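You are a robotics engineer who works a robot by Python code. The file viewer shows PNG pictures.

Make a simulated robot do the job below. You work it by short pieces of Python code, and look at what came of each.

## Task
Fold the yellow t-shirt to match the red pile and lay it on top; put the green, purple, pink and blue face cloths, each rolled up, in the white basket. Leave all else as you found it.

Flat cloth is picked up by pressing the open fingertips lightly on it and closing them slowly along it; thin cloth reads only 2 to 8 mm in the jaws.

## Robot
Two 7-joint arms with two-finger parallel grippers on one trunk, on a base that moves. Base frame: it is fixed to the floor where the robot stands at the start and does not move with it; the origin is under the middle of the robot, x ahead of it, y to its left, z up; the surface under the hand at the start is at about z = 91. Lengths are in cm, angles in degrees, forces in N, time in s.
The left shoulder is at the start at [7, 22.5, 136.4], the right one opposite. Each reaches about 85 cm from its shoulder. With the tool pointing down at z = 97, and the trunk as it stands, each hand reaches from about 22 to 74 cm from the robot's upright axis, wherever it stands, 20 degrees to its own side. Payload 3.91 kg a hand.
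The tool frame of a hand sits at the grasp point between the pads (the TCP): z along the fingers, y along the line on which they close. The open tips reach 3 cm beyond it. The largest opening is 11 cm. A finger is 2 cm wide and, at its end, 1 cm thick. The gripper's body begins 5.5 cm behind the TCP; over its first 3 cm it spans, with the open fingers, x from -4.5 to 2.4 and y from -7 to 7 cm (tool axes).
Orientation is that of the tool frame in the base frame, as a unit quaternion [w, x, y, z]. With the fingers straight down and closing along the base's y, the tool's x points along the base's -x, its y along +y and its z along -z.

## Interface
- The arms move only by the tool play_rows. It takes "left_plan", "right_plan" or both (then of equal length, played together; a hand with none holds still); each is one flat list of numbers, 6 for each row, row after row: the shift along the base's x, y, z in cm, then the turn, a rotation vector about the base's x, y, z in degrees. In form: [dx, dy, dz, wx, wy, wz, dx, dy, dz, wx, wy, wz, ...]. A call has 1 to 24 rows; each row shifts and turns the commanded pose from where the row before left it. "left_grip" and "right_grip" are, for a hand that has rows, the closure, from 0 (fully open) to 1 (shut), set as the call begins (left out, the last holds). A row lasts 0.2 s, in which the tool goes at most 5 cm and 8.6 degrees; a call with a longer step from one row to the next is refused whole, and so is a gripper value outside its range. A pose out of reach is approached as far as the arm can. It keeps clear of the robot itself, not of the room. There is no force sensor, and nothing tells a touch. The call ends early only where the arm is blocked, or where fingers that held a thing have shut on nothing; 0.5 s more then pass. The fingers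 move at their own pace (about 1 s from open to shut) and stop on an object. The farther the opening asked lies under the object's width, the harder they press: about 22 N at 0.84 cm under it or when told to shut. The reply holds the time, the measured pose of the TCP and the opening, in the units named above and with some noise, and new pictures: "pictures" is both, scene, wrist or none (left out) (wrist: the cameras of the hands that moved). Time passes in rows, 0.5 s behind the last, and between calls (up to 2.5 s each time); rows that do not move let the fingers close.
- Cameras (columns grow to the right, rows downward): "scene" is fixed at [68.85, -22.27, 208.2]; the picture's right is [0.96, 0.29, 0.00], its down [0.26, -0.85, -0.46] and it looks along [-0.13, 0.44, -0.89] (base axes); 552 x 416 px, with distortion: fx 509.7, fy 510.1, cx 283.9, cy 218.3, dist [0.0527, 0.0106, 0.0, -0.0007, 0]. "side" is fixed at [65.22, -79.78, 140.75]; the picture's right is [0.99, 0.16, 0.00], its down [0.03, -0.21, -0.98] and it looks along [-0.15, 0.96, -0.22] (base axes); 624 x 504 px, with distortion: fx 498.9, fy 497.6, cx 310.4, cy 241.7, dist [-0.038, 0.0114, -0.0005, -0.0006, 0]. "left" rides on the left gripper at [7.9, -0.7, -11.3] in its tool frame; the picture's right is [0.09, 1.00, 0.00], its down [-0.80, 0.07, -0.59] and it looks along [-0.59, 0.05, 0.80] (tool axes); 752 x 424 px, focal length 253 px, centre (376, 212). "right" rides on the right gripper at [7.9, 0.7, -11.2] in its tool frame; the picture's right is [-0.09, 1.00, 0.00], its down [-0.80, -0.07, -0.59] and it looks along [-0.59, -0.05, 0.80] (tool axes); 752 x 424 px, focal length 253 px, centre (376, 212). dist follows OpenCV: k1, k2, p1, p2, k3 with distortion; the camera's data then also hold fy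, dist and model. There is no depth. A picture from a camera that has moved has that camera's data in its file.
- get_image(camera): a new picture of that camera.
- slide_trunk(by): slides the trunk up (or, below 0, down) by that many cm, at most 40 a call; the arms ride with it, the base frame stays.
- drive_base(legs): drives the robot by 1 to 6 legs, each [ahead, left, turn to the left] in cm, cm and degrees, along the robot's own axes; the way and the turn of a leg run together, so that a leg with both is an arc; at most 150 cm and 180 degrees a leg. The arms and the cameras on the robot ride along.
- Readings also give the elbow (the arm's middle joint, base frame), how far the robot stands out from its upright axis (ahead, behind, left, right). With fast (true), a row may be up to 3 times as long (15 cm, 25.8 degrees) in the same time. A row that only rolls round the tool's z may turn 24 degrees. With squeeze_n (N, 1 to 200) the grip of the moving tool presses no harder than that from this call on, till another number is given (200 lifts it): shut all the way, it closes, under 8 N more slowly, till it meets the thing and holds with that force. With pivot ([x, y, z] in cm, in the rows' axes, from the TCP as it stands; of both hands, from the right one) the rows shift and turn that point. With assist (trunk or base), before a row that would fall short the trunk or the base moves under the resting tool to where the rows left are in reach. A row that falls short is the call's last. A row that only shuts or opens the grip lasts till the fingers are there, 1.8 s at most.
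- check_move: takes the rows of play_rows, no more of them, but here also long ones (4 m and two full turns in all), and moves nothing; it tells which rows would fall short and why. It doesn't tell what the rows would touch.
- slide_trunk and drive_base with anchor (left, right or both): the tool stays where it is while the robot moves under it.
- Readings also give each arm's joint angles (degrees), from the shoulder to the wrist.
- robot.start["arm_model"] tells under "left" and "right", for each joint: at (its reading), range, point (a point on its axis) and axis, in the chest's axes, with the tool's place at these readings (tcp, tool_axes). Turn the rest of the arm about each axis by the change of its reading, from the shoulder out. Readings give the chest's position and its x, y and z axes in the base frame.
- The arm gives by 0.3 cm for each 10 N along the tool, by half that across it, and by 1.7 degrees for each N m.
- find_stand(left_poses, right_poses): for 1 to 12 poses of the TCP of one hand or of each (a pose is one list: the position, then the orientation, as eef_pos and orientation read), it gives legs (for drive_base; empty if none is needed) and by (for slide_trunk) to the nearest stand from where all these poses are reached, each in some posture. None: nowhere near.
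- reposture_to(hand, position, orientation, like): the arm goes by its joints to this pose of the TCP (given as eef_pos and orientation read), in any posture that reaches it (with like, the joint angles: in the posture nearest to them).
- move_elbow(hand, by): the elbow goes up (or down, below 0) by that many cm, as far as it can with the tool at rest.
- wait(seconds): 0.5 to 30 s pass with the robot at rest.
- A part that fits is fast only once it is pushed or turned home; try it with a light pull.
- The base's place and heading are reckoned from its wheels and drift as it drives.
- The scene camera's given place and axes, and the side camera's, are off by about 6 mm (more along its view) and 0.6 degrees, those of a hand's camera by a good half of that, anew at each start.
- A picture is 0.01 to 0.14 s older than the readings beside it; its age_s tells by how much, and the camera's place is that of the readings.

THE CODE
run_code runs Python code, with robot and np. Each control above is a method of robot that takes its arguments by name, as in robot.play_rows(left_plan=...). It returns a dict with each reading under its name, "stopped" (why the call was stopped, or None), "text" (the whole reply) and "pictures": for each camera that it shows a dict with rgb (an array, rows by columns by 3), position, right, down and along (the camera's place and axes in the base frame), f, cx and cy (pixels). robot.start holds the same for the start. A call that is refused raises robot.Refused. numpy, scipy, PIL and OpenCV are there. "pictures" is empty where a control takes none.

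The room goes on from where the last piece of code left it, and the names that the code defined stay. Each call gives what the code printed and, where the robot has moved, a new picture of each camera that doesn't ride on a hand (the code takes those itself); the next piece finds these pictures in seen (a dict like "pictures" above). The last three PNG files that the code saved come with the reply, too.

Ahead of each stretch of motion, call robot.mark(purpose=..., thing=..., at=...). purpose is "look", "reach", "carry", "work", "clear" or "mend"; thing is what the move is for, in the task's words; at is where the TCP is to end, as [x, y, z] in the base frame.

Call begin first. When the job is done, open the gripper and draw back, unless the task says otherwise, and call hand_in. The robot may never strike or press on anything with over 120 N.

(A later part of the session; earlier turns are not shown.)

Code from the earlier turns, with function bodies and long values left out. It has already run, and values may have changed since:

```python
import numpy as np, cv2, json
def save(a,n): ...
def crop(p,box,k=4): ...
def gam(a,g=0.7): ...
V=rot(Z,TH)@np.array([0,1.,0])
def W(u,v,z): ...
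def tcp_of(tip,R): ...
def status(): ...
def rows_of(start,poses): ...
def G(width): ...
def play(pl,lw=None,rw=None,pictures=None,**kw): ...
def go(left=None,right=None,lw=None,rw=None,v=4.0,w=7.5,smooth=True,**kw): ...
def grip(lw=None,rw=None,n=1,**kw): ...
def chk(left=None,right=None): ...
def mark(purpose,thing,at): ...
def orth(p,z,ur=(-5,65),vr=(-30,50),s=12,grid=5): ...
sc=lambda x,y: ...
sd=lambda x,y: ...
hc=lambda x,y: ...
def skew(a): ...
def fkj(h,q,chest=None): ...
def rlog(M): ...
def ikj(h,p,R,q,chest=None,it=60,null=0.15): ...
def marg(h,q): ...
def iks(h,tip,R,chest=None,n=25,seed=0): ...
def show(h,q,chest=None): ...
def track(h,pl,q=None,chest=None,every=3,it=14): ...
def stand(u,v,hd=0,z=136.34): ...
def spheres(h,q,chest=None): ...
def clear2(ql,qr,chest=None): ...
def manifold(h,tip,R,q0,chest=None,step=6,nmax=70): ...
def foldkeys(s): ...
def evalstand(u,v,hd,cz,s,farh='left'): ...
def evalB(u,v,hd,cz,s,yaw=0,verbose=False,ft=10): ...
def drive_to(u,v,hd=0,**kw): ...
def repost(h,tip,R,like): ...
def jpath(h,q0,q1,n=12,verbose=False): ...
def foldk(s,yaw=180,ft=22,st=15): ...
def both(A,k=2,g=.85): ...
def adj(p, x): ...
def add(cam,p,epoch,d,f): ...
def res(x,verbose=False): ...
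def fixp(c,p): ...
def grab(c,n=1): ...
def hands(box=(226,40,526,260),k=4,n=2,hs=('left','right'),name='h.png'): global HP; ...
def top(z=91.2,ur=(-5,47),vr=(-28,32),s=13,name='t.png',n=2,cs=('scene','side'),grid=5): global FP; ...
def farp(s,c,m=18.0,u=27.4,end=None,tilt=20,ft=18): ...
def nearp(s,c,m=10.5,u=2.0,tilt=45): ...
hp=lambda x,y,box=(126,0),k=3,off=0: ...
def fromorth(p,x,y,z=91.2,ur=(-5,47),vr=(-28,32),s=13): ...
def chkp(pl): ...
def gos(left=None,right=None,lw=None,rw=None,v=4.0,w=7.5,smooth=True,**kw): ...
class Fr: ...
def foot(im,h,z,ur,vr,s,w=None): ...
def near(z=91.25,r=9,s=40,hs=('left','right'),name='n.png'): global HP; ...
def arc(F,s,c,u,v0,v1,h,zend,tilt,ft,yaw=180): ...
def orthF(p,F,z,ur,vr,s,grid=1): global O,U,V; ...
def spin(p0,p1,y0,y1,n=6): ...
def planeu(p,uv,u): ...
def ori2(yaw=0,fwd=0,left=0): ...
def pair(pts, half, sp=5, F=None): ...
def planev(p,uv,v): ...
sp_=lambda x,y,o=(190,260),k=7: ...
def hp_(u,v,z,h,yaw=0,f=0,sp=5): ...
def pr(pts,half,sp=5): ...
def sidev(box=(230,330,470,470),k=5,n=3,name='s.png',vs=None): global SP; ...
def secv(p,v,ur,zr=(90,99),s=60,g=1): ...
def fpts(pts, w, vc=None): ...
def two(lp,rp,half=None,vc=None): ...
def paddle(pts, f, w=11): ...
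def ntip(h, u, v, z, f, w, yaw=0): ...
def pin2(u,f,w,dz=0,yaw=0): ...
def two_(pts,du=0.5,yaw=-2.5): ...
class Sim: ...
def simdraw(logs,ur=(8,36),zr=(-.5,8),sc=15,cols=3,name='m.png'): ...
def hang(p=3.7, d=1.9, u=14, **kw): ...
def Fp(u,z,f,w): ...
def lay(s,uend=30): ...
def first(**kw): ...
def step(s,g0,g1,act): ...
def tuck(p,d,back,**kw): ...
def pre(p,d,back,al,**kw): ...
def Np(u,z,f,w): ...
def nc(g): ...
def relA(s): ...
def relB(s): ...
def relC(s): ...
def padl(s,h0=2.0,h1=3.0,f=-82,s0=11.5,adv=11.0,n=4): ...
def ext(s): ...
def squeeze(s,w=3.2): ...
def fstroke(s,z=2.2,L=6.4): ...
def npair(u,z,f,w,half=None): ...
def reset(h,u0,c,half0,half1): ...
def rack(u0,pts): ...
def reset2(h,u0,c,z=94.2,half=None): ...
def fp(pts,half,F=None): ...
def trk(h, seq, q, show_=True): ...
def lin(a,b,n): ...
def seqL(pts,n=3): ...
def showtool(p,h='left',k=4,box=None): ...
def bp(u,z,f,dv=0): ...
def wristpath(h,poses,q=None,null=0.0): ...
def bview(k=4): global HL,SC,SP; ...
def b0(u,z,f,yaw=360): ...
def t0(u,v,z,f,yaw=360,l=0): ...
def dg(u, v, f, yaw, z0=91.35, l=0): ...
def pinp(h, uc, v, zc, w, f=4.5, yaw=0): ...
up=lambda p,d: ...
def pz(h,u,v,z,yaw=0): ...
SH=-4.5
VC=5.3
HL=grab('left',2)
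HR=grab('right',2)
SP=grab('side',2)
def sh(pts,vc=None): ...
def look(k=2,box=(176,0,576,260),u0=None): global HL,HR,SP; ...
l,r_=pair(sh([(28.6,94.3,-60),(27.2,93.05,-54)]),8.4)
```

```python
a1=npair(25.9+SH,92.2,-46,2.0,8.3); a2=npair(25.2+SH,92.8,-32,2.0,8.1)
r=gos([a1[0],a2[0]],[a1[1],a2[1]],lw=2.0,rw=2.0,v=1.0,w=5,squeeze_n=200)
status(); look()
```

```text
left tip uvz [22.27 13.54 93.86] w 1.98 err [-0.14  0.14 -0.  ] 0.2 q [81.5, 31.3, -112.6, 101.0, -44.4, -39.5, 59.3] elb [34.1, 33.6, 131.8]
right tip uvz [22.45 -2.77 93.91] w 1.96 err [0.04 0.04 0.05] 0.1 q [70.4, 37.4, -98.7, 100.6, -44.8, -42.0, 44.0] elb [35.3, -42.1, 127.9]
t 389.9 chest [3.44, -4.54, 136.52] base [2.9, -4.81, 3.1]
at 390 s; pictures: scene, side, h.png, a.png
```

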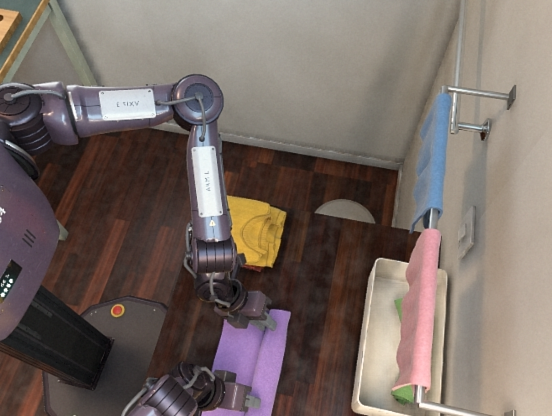

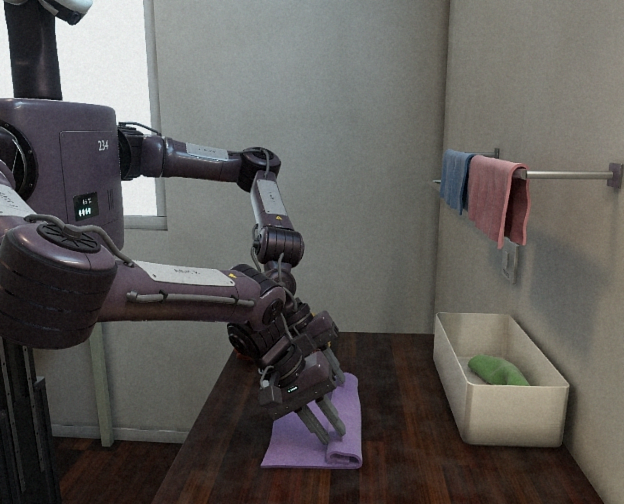

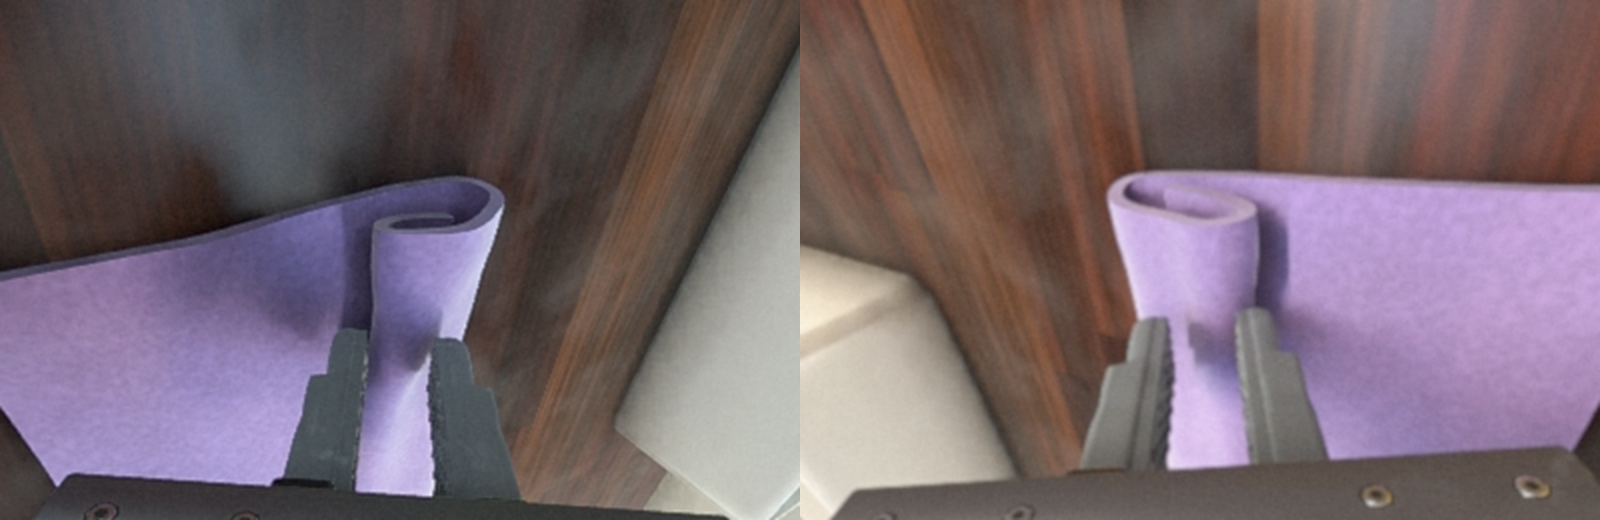

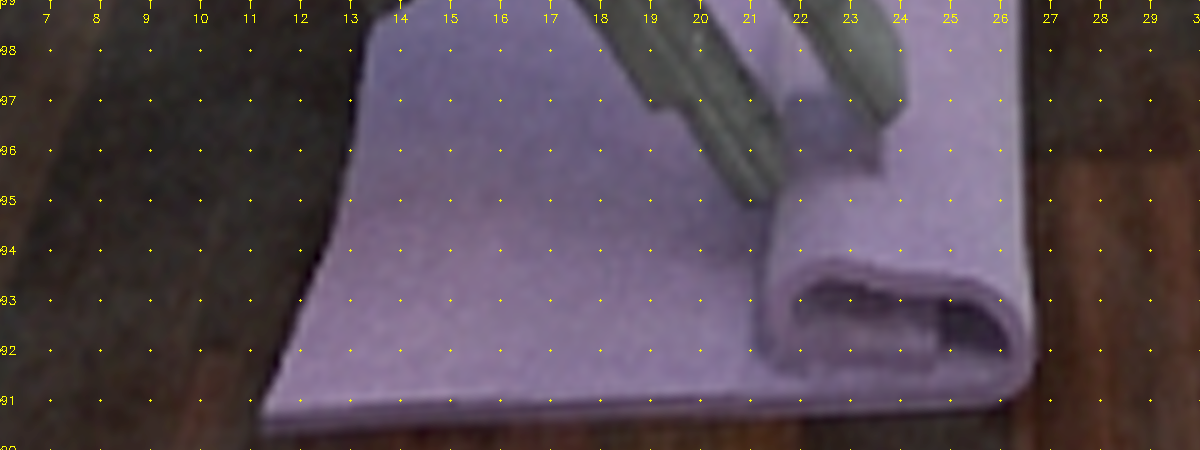

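```python
def otop(z=92.5,ur=(8,30),s=30):
    a=orth(HL,z,ur,(VC+1,VC+15),s); b=orth(HR,z,ur,(VC-15,VC-1),s); c=orth(grab('scene',2),z,ur,(VC-14,VC+15),s)
    save(np.hstack([a,b,c]),'b.png')
otop()
```

```text
at 390 s; pictures: b.png
```

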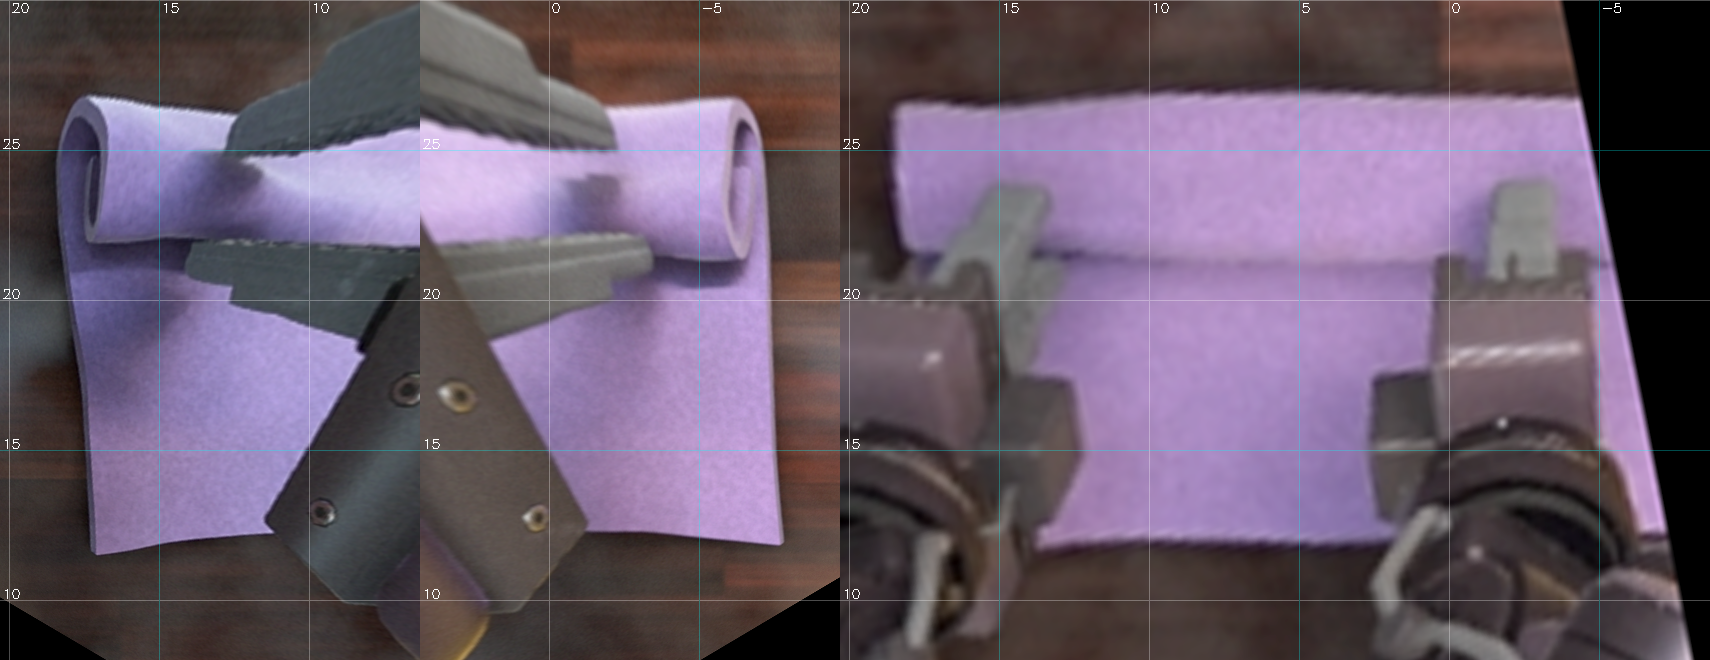

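```python
HALF=7.4; VC=5.35
l,r_=pair(sh([(28.3,93.95,-17),(28.6,92.7,-5),(28.6,91.85,-1)]),7.4)
r=gos(l,r_,lw=6.3,rw=6.3,v=1.0,w=6)
status(); look()
```

```text
left tip uvz [24.03 12.86 91.82] w 6.25 err [-0.08  0.1  -0.03] 0.1 q [81.2, 16.1, -106.1, 65.9, -64.9, 1.8, 52.3] elb [37.2, 26.3, 131.4]
right tip uvz [24.13 -2.04 91.87] w 6.32 err [0.03 0.03 0.02] 0.3 q [74.3, 17.1, -92.7, 61.6, -72.2, -6.9, 41.4] elb [39.4, -32.1, 128.5]
t 392.4 chest [3.54, -4.53, 136.45] base [2.9, -4.81, 3.1]
at 392 s; pictures: scene, side, h.png, a.png
```

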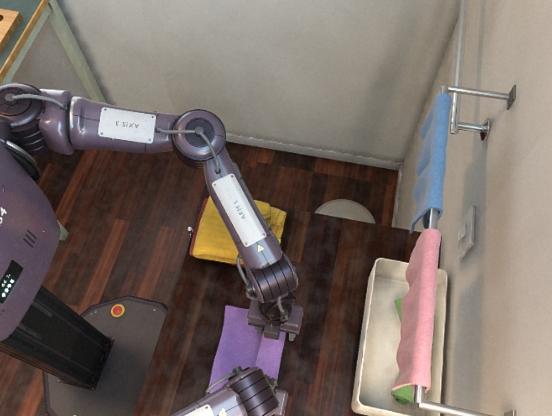

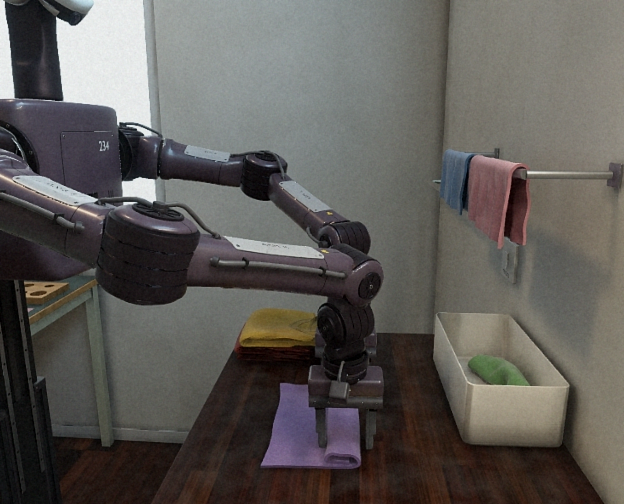

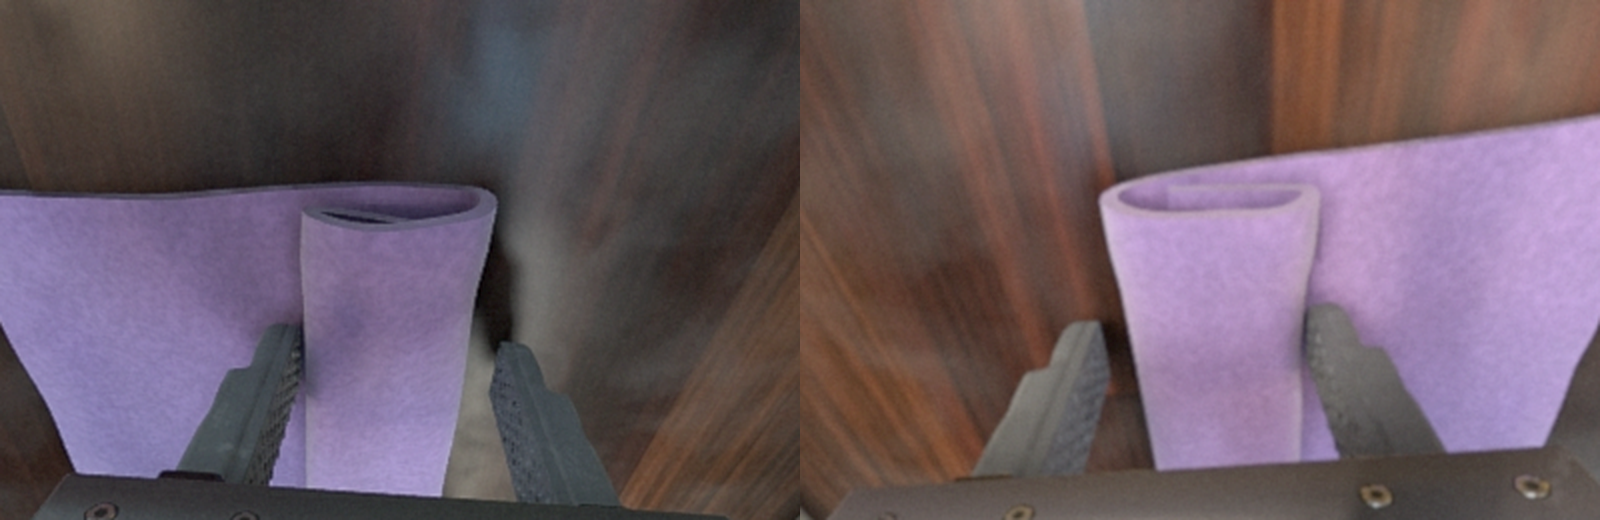

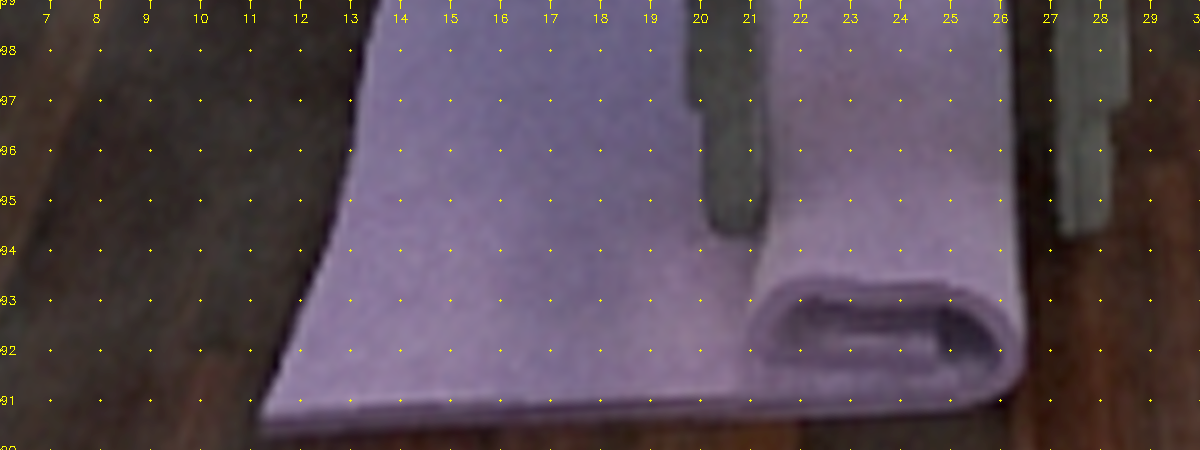

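```python
r=grip(3.0,3.0)
status(); look()
```

```text
left tip uvz [24.06 12.9  91.85] w 2.95 err [-0.04  0.14  0.  ] 0.3 q [81.3, 16.2, -106.1, 65.8, -65.0, 1.9, 52.2] elb [37.2, 26.3, 131.5]
right tip uvz [24.09 -2.07 91.89] w 3.02 err [ 0.   -0.    0.04] 0.4 q [74.3, 17.2, -92.7, 61.7, -72.3, -6.9, 41.4] elb [39.4, -32.2, 128.5]
t 393.4 chest [3.54, -4.53, 136.45] base [2.9, -4.81, 3.1]
at 393 s; pictures: scene, side, h.png, a.png
```

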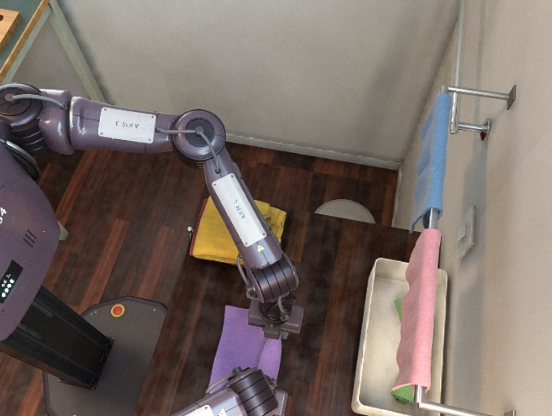

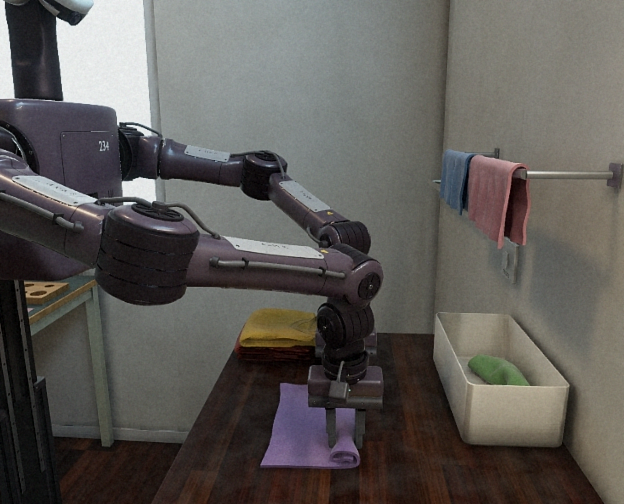

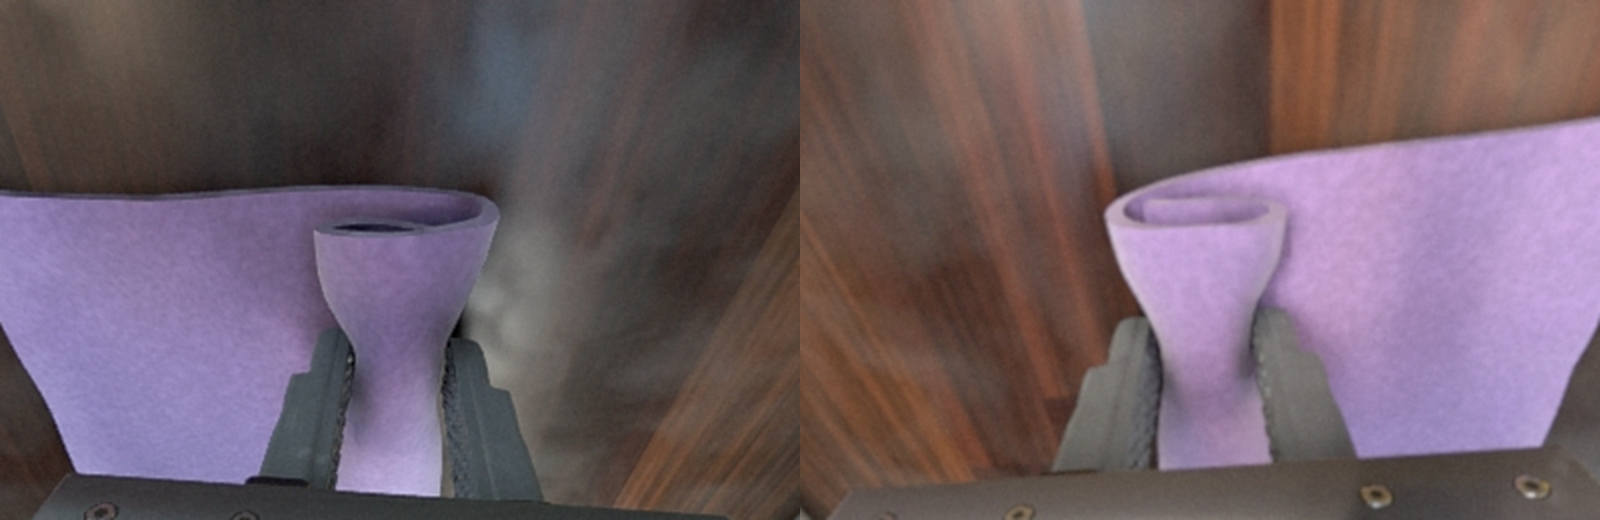

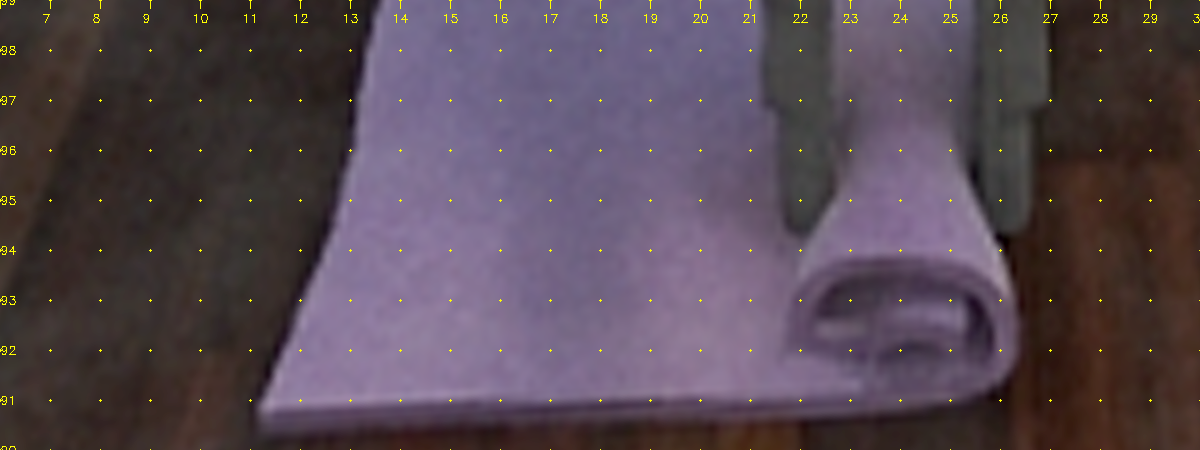

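```python
S2=-4.4
pts=fpts([(u+S2,z,f) for u,z,f in [(29.9,92.7,-3),(29.1,93.3,-3),(27.4,93.25,-3),(21.3,93.2,-3)]],5.0)
l,r_=pair(pts,7.4)
mark('work','purple face cloth',tcp_of(*l[-1])-V*7.4 if 'V' in globals() else W(14.4,VC,96.1))
r=gos(l,r_,lw=5.0,rw=5.0,v=0.9,w=4)
status(); look()
```

```text
left tip uvz [14.33 12.87 93.09] w 4.97 err [-0.07  0.12  0.02] 0.2 q [81.0, 27.6, -104.9, 95.0, -65.6, -10.6, 67.1] elb [35.0, 31.8, 131.7]
right tip uvz [14.38 -2.1  93.13] w 5.02 err [-0.02 -0.04  0.07] 0.2 q [70.5, 30.7, -90.5, 93.1, -74.1, -17.5, 57.4] elb [36.9, -38.9, 127.6]
t 396.4 chest [3.43, -4.54, 136.51] base [2.9, -4.81, 3.1]
at 396 s; pictures: scene, side, h.png, a.png
```

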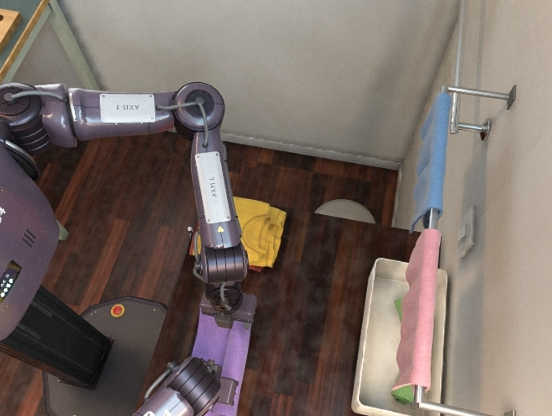

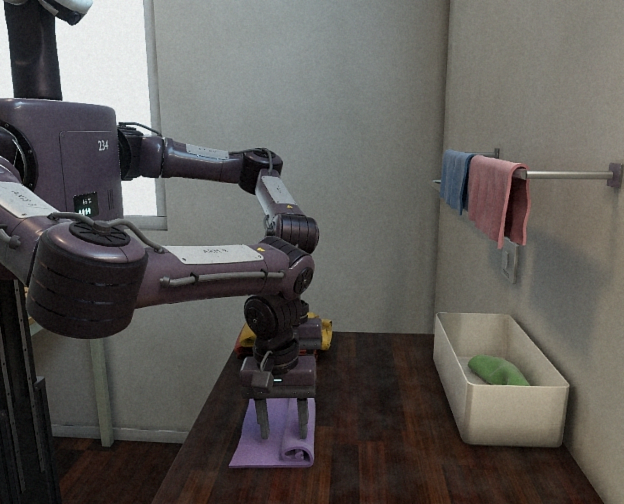

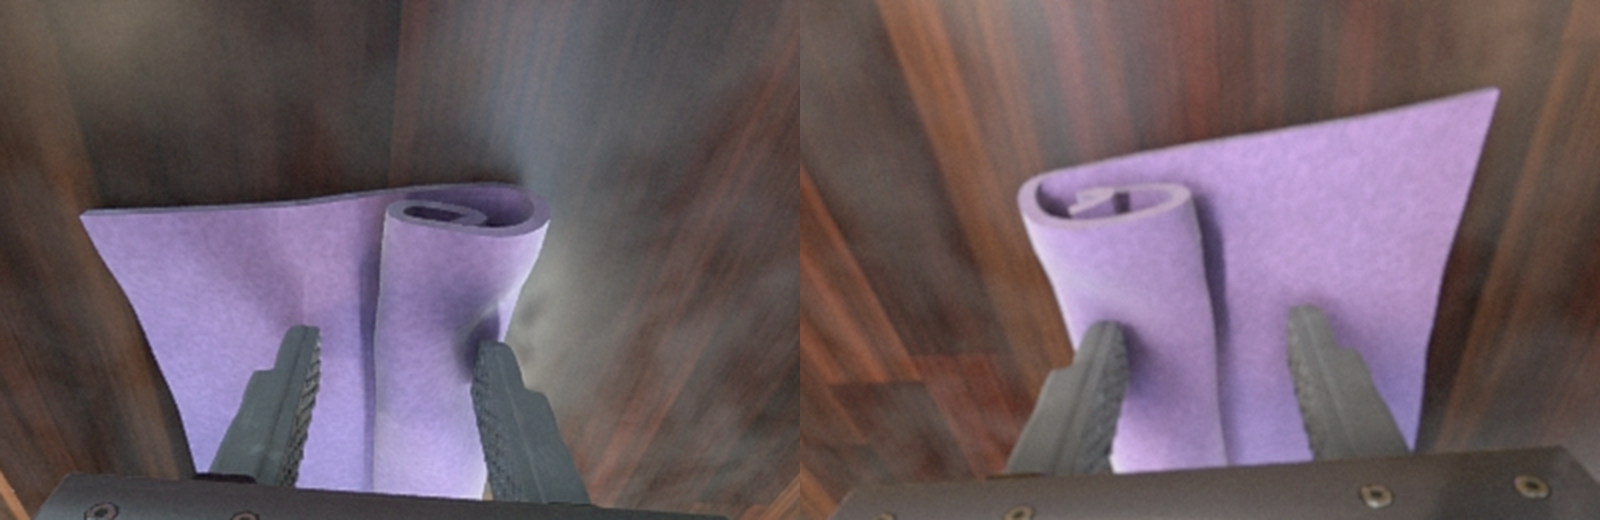

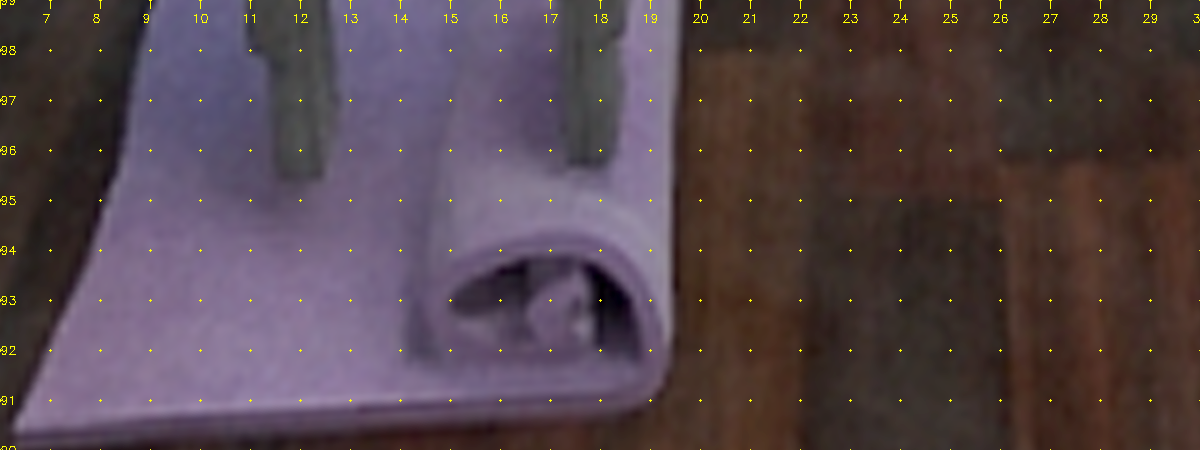

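```python
HL=grab('left',4); HR=grab('right',4); SP=grab('side',6)
save(np.hstack([gam(crop(HL,(350,70,470,150),7),.8),gam(crop(HR,(270,70,390,150),7),.8)]),'h.png')
save(secv(SP,VC-12,(11,23),(90,97),90),'a.png')
otop(92.5,(3,25))
```

```text
at 396 s; pictures: h.png, a.png, b.png
```

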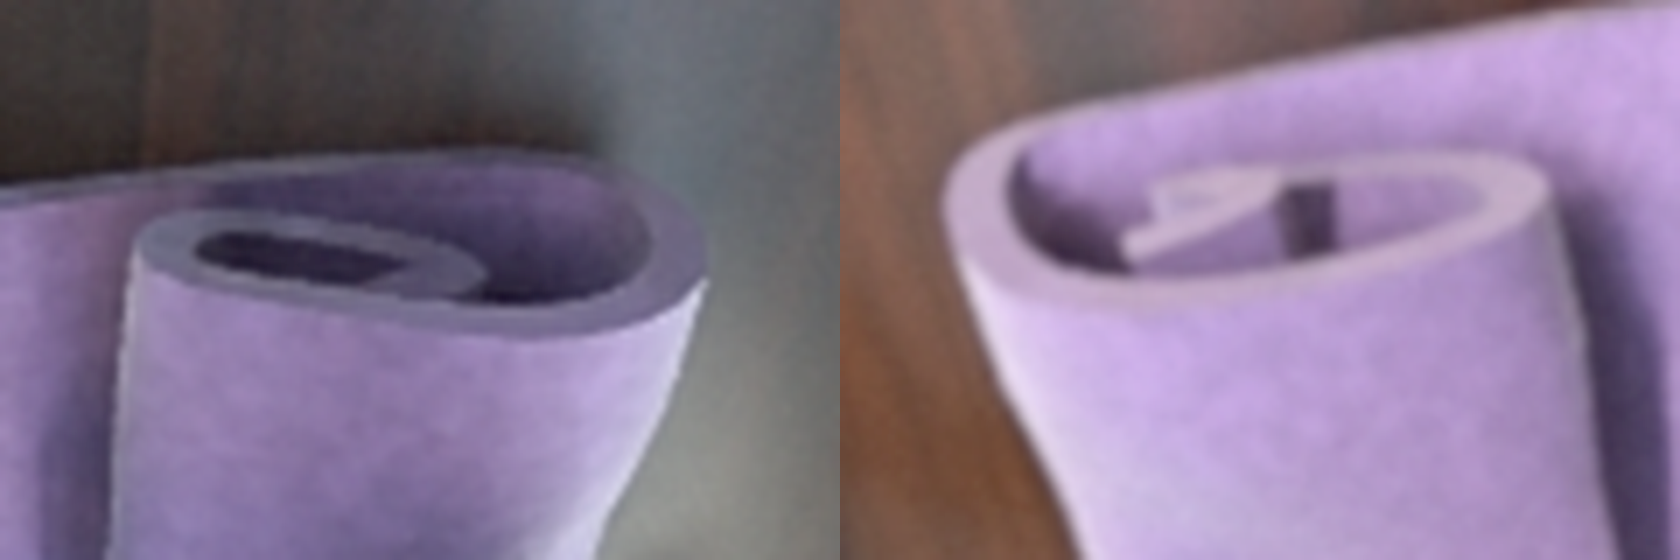

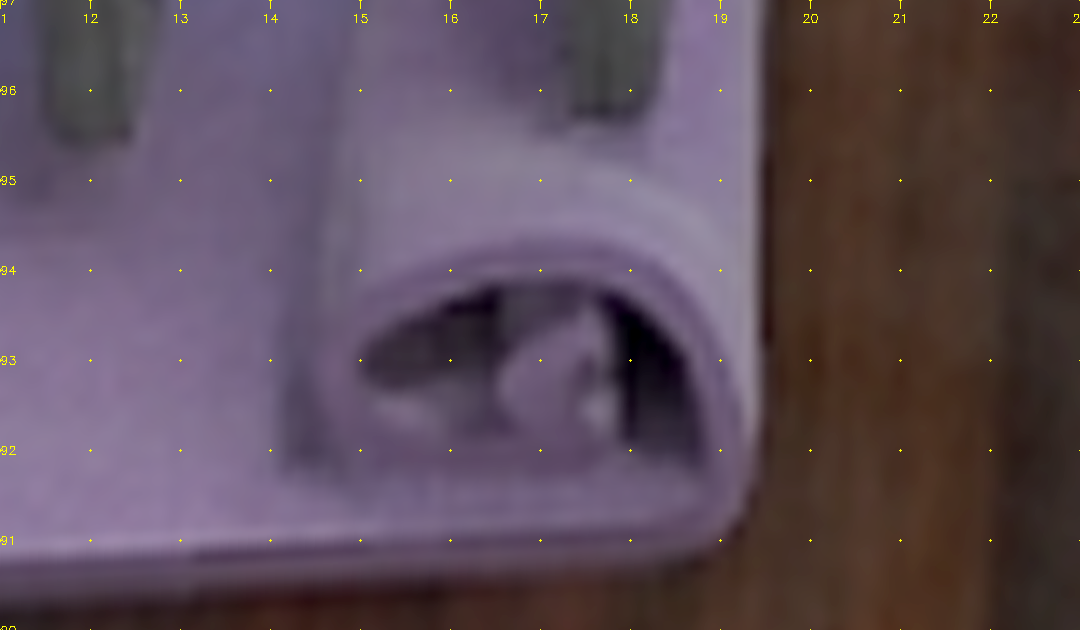

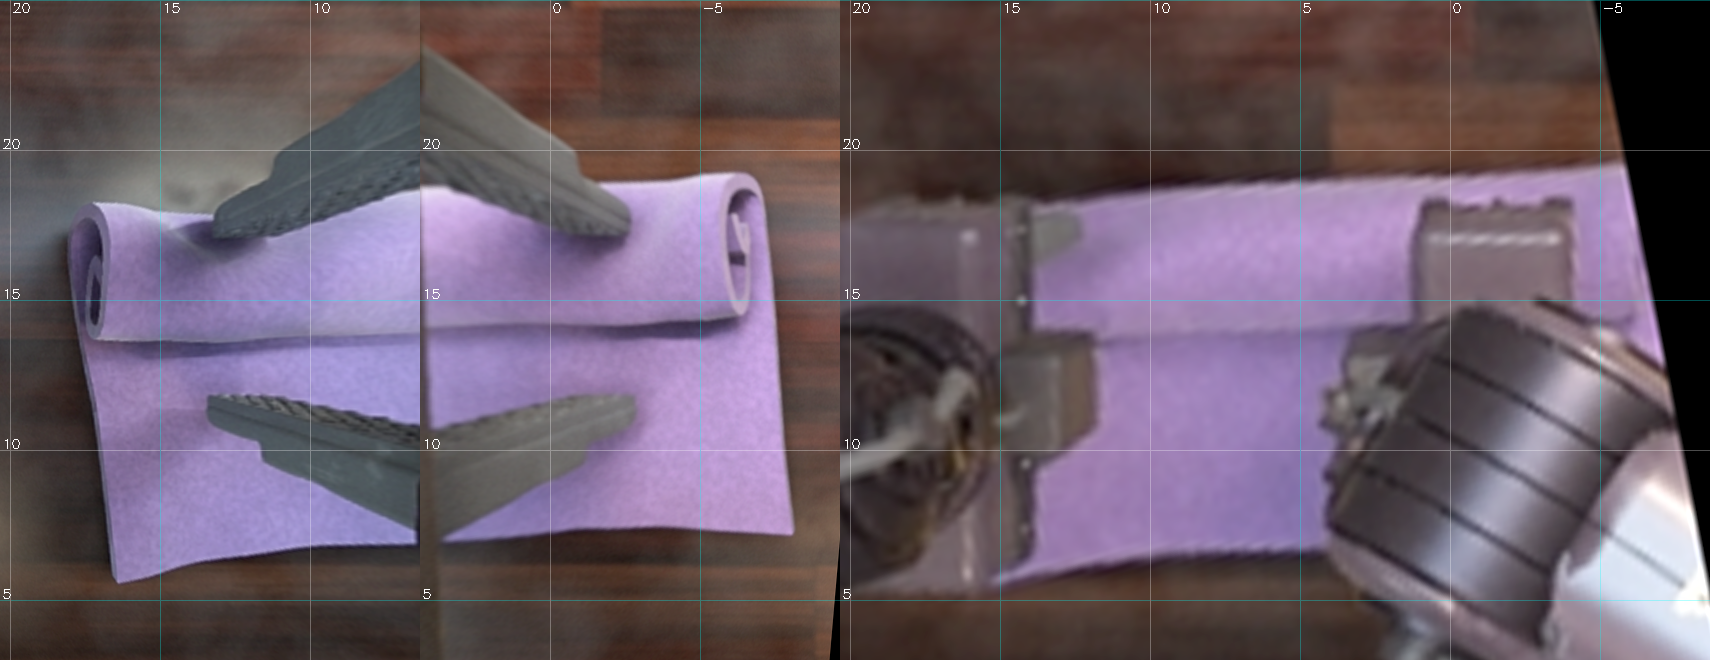

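```python
VC=5.2
def reset(h,u0,c,half0,half1,dz=0):
    sg=1 if h=='left' else -1
    return [hp_(u0+0.2,VC+sg*half0,94.6+dz,h,0,-4),hp_(u0+2.5,VC+sg*(half0+half1)/2,96.0+dz,h,0,-8),hp_(c+2.8,VC+sg*half1,95.8+dz,h,0,-12),hp_(c+3.3,VC+sg*half1,93.85+dz,h,0,-13)]
r=gos(None,reset('right',14.4,16.6,7.3,6.3,0.3),rw=2.4,v=2.0)
status(); look(); otop(92.5,(3,25))
```

```text
left tip uvz [14.33 12.81 93.05] w 4.97 err [-0.07  0.06 -0.02] 0.2 q [80.9, 27.5, -104.9, 94.9, -65.6, -10.6, 67.0] elb [35.1, 31.8, 131.7]
right tip uvz [19.92 -1.15 94.14] w 2.41 err [ 0.01 -0.05 -0.01] 0.1 q [74.7, 29.0, -95.0, 90.8, -65.7, -22.1, 55.0] elb [37.8, -38.1, 129.2]
t 397.9 chest [3.46, -4.55, 136.53] base [2.9, -4.81, 3.1]
at 398 s; pictures: scene, side, h.png, a.png, b.png
```

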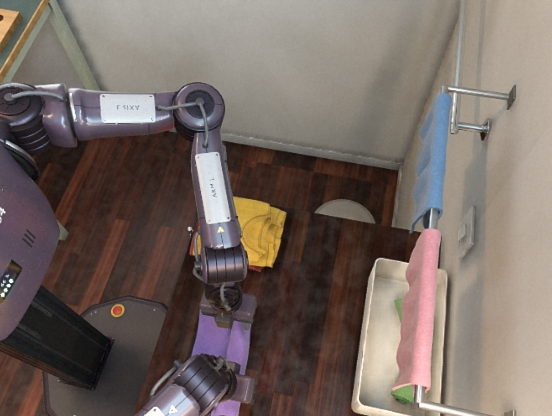

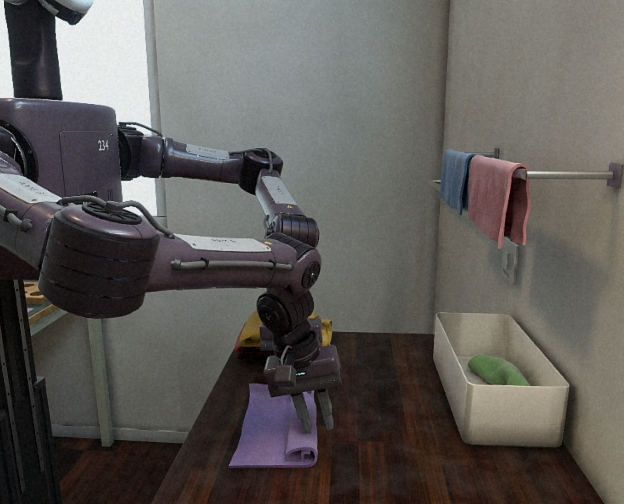

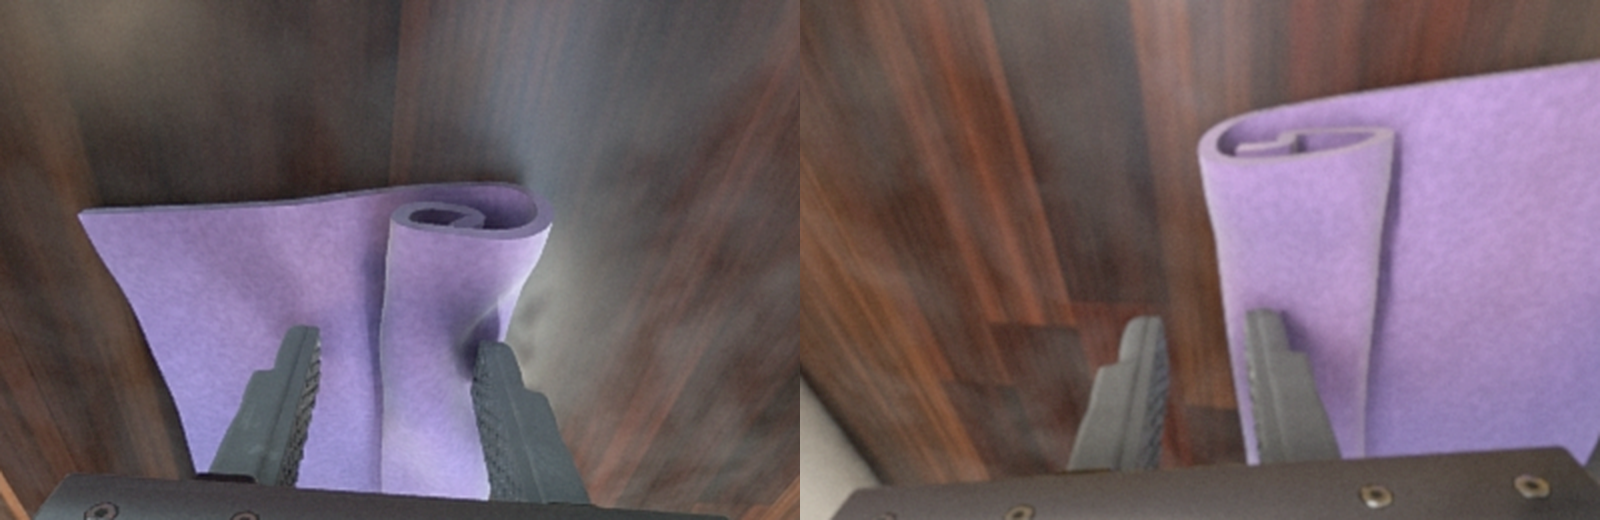

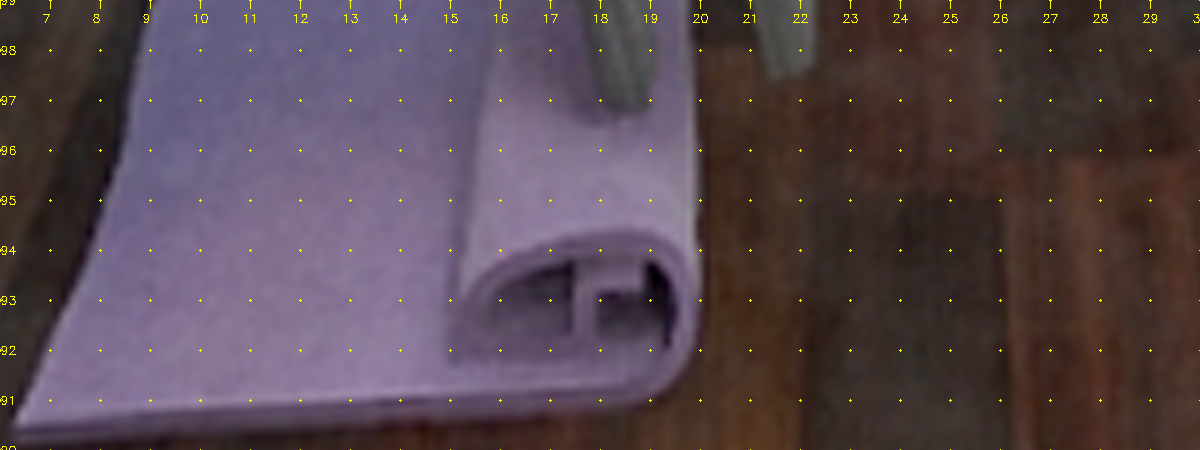

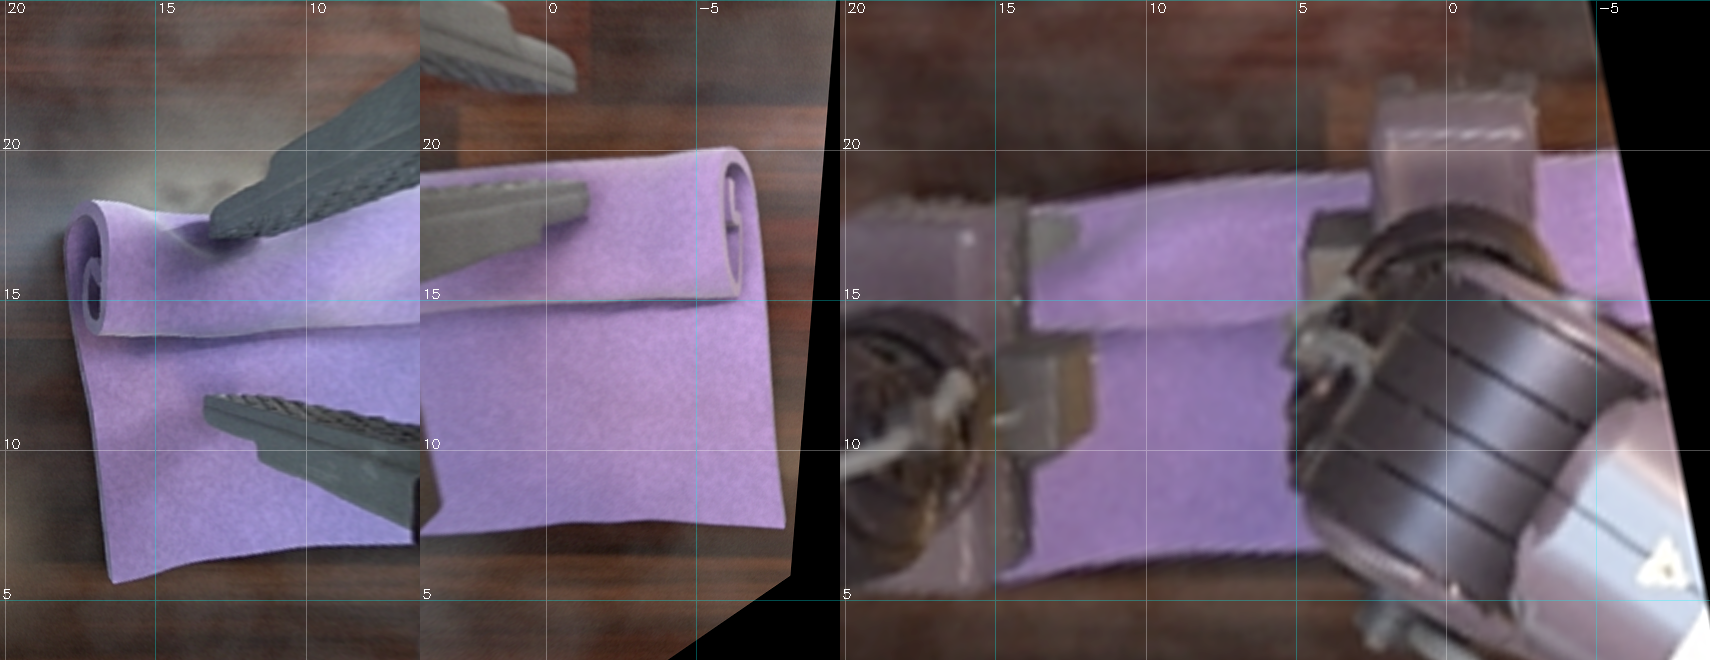

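```python
r=gos(reset('left',14.4,16.0,7.5,6.3,0.25),None,lw=2.4,v=2.0)
status(); look(); otop(92.5,(3,25))
```

```text
left tip uvz [19.26 11.63 94.05] w 2.38 err [-0.06  0.13 -0.05] 0.2 q [81.6, 25.8, -104.9, 92.9, -61.5, -18.7, 65.0] elb [35.5, 31.0, 132.0]
right tip uvz [19.89 -1.12 94.16] w 2.41 err [-0.02 -0.02  0.01] 0.2 q [74.8, 29.1, -94.9, 90.9, -65.7, -22.1, 55.1] elb [37.8, -38.1, 129.2]
t 399.5 chest [3.47, -4.53, 136.53] base [2.9, -4.81, 3.1]
at 400 s; pictures: scene, side, h.png, a.png, b.png
```

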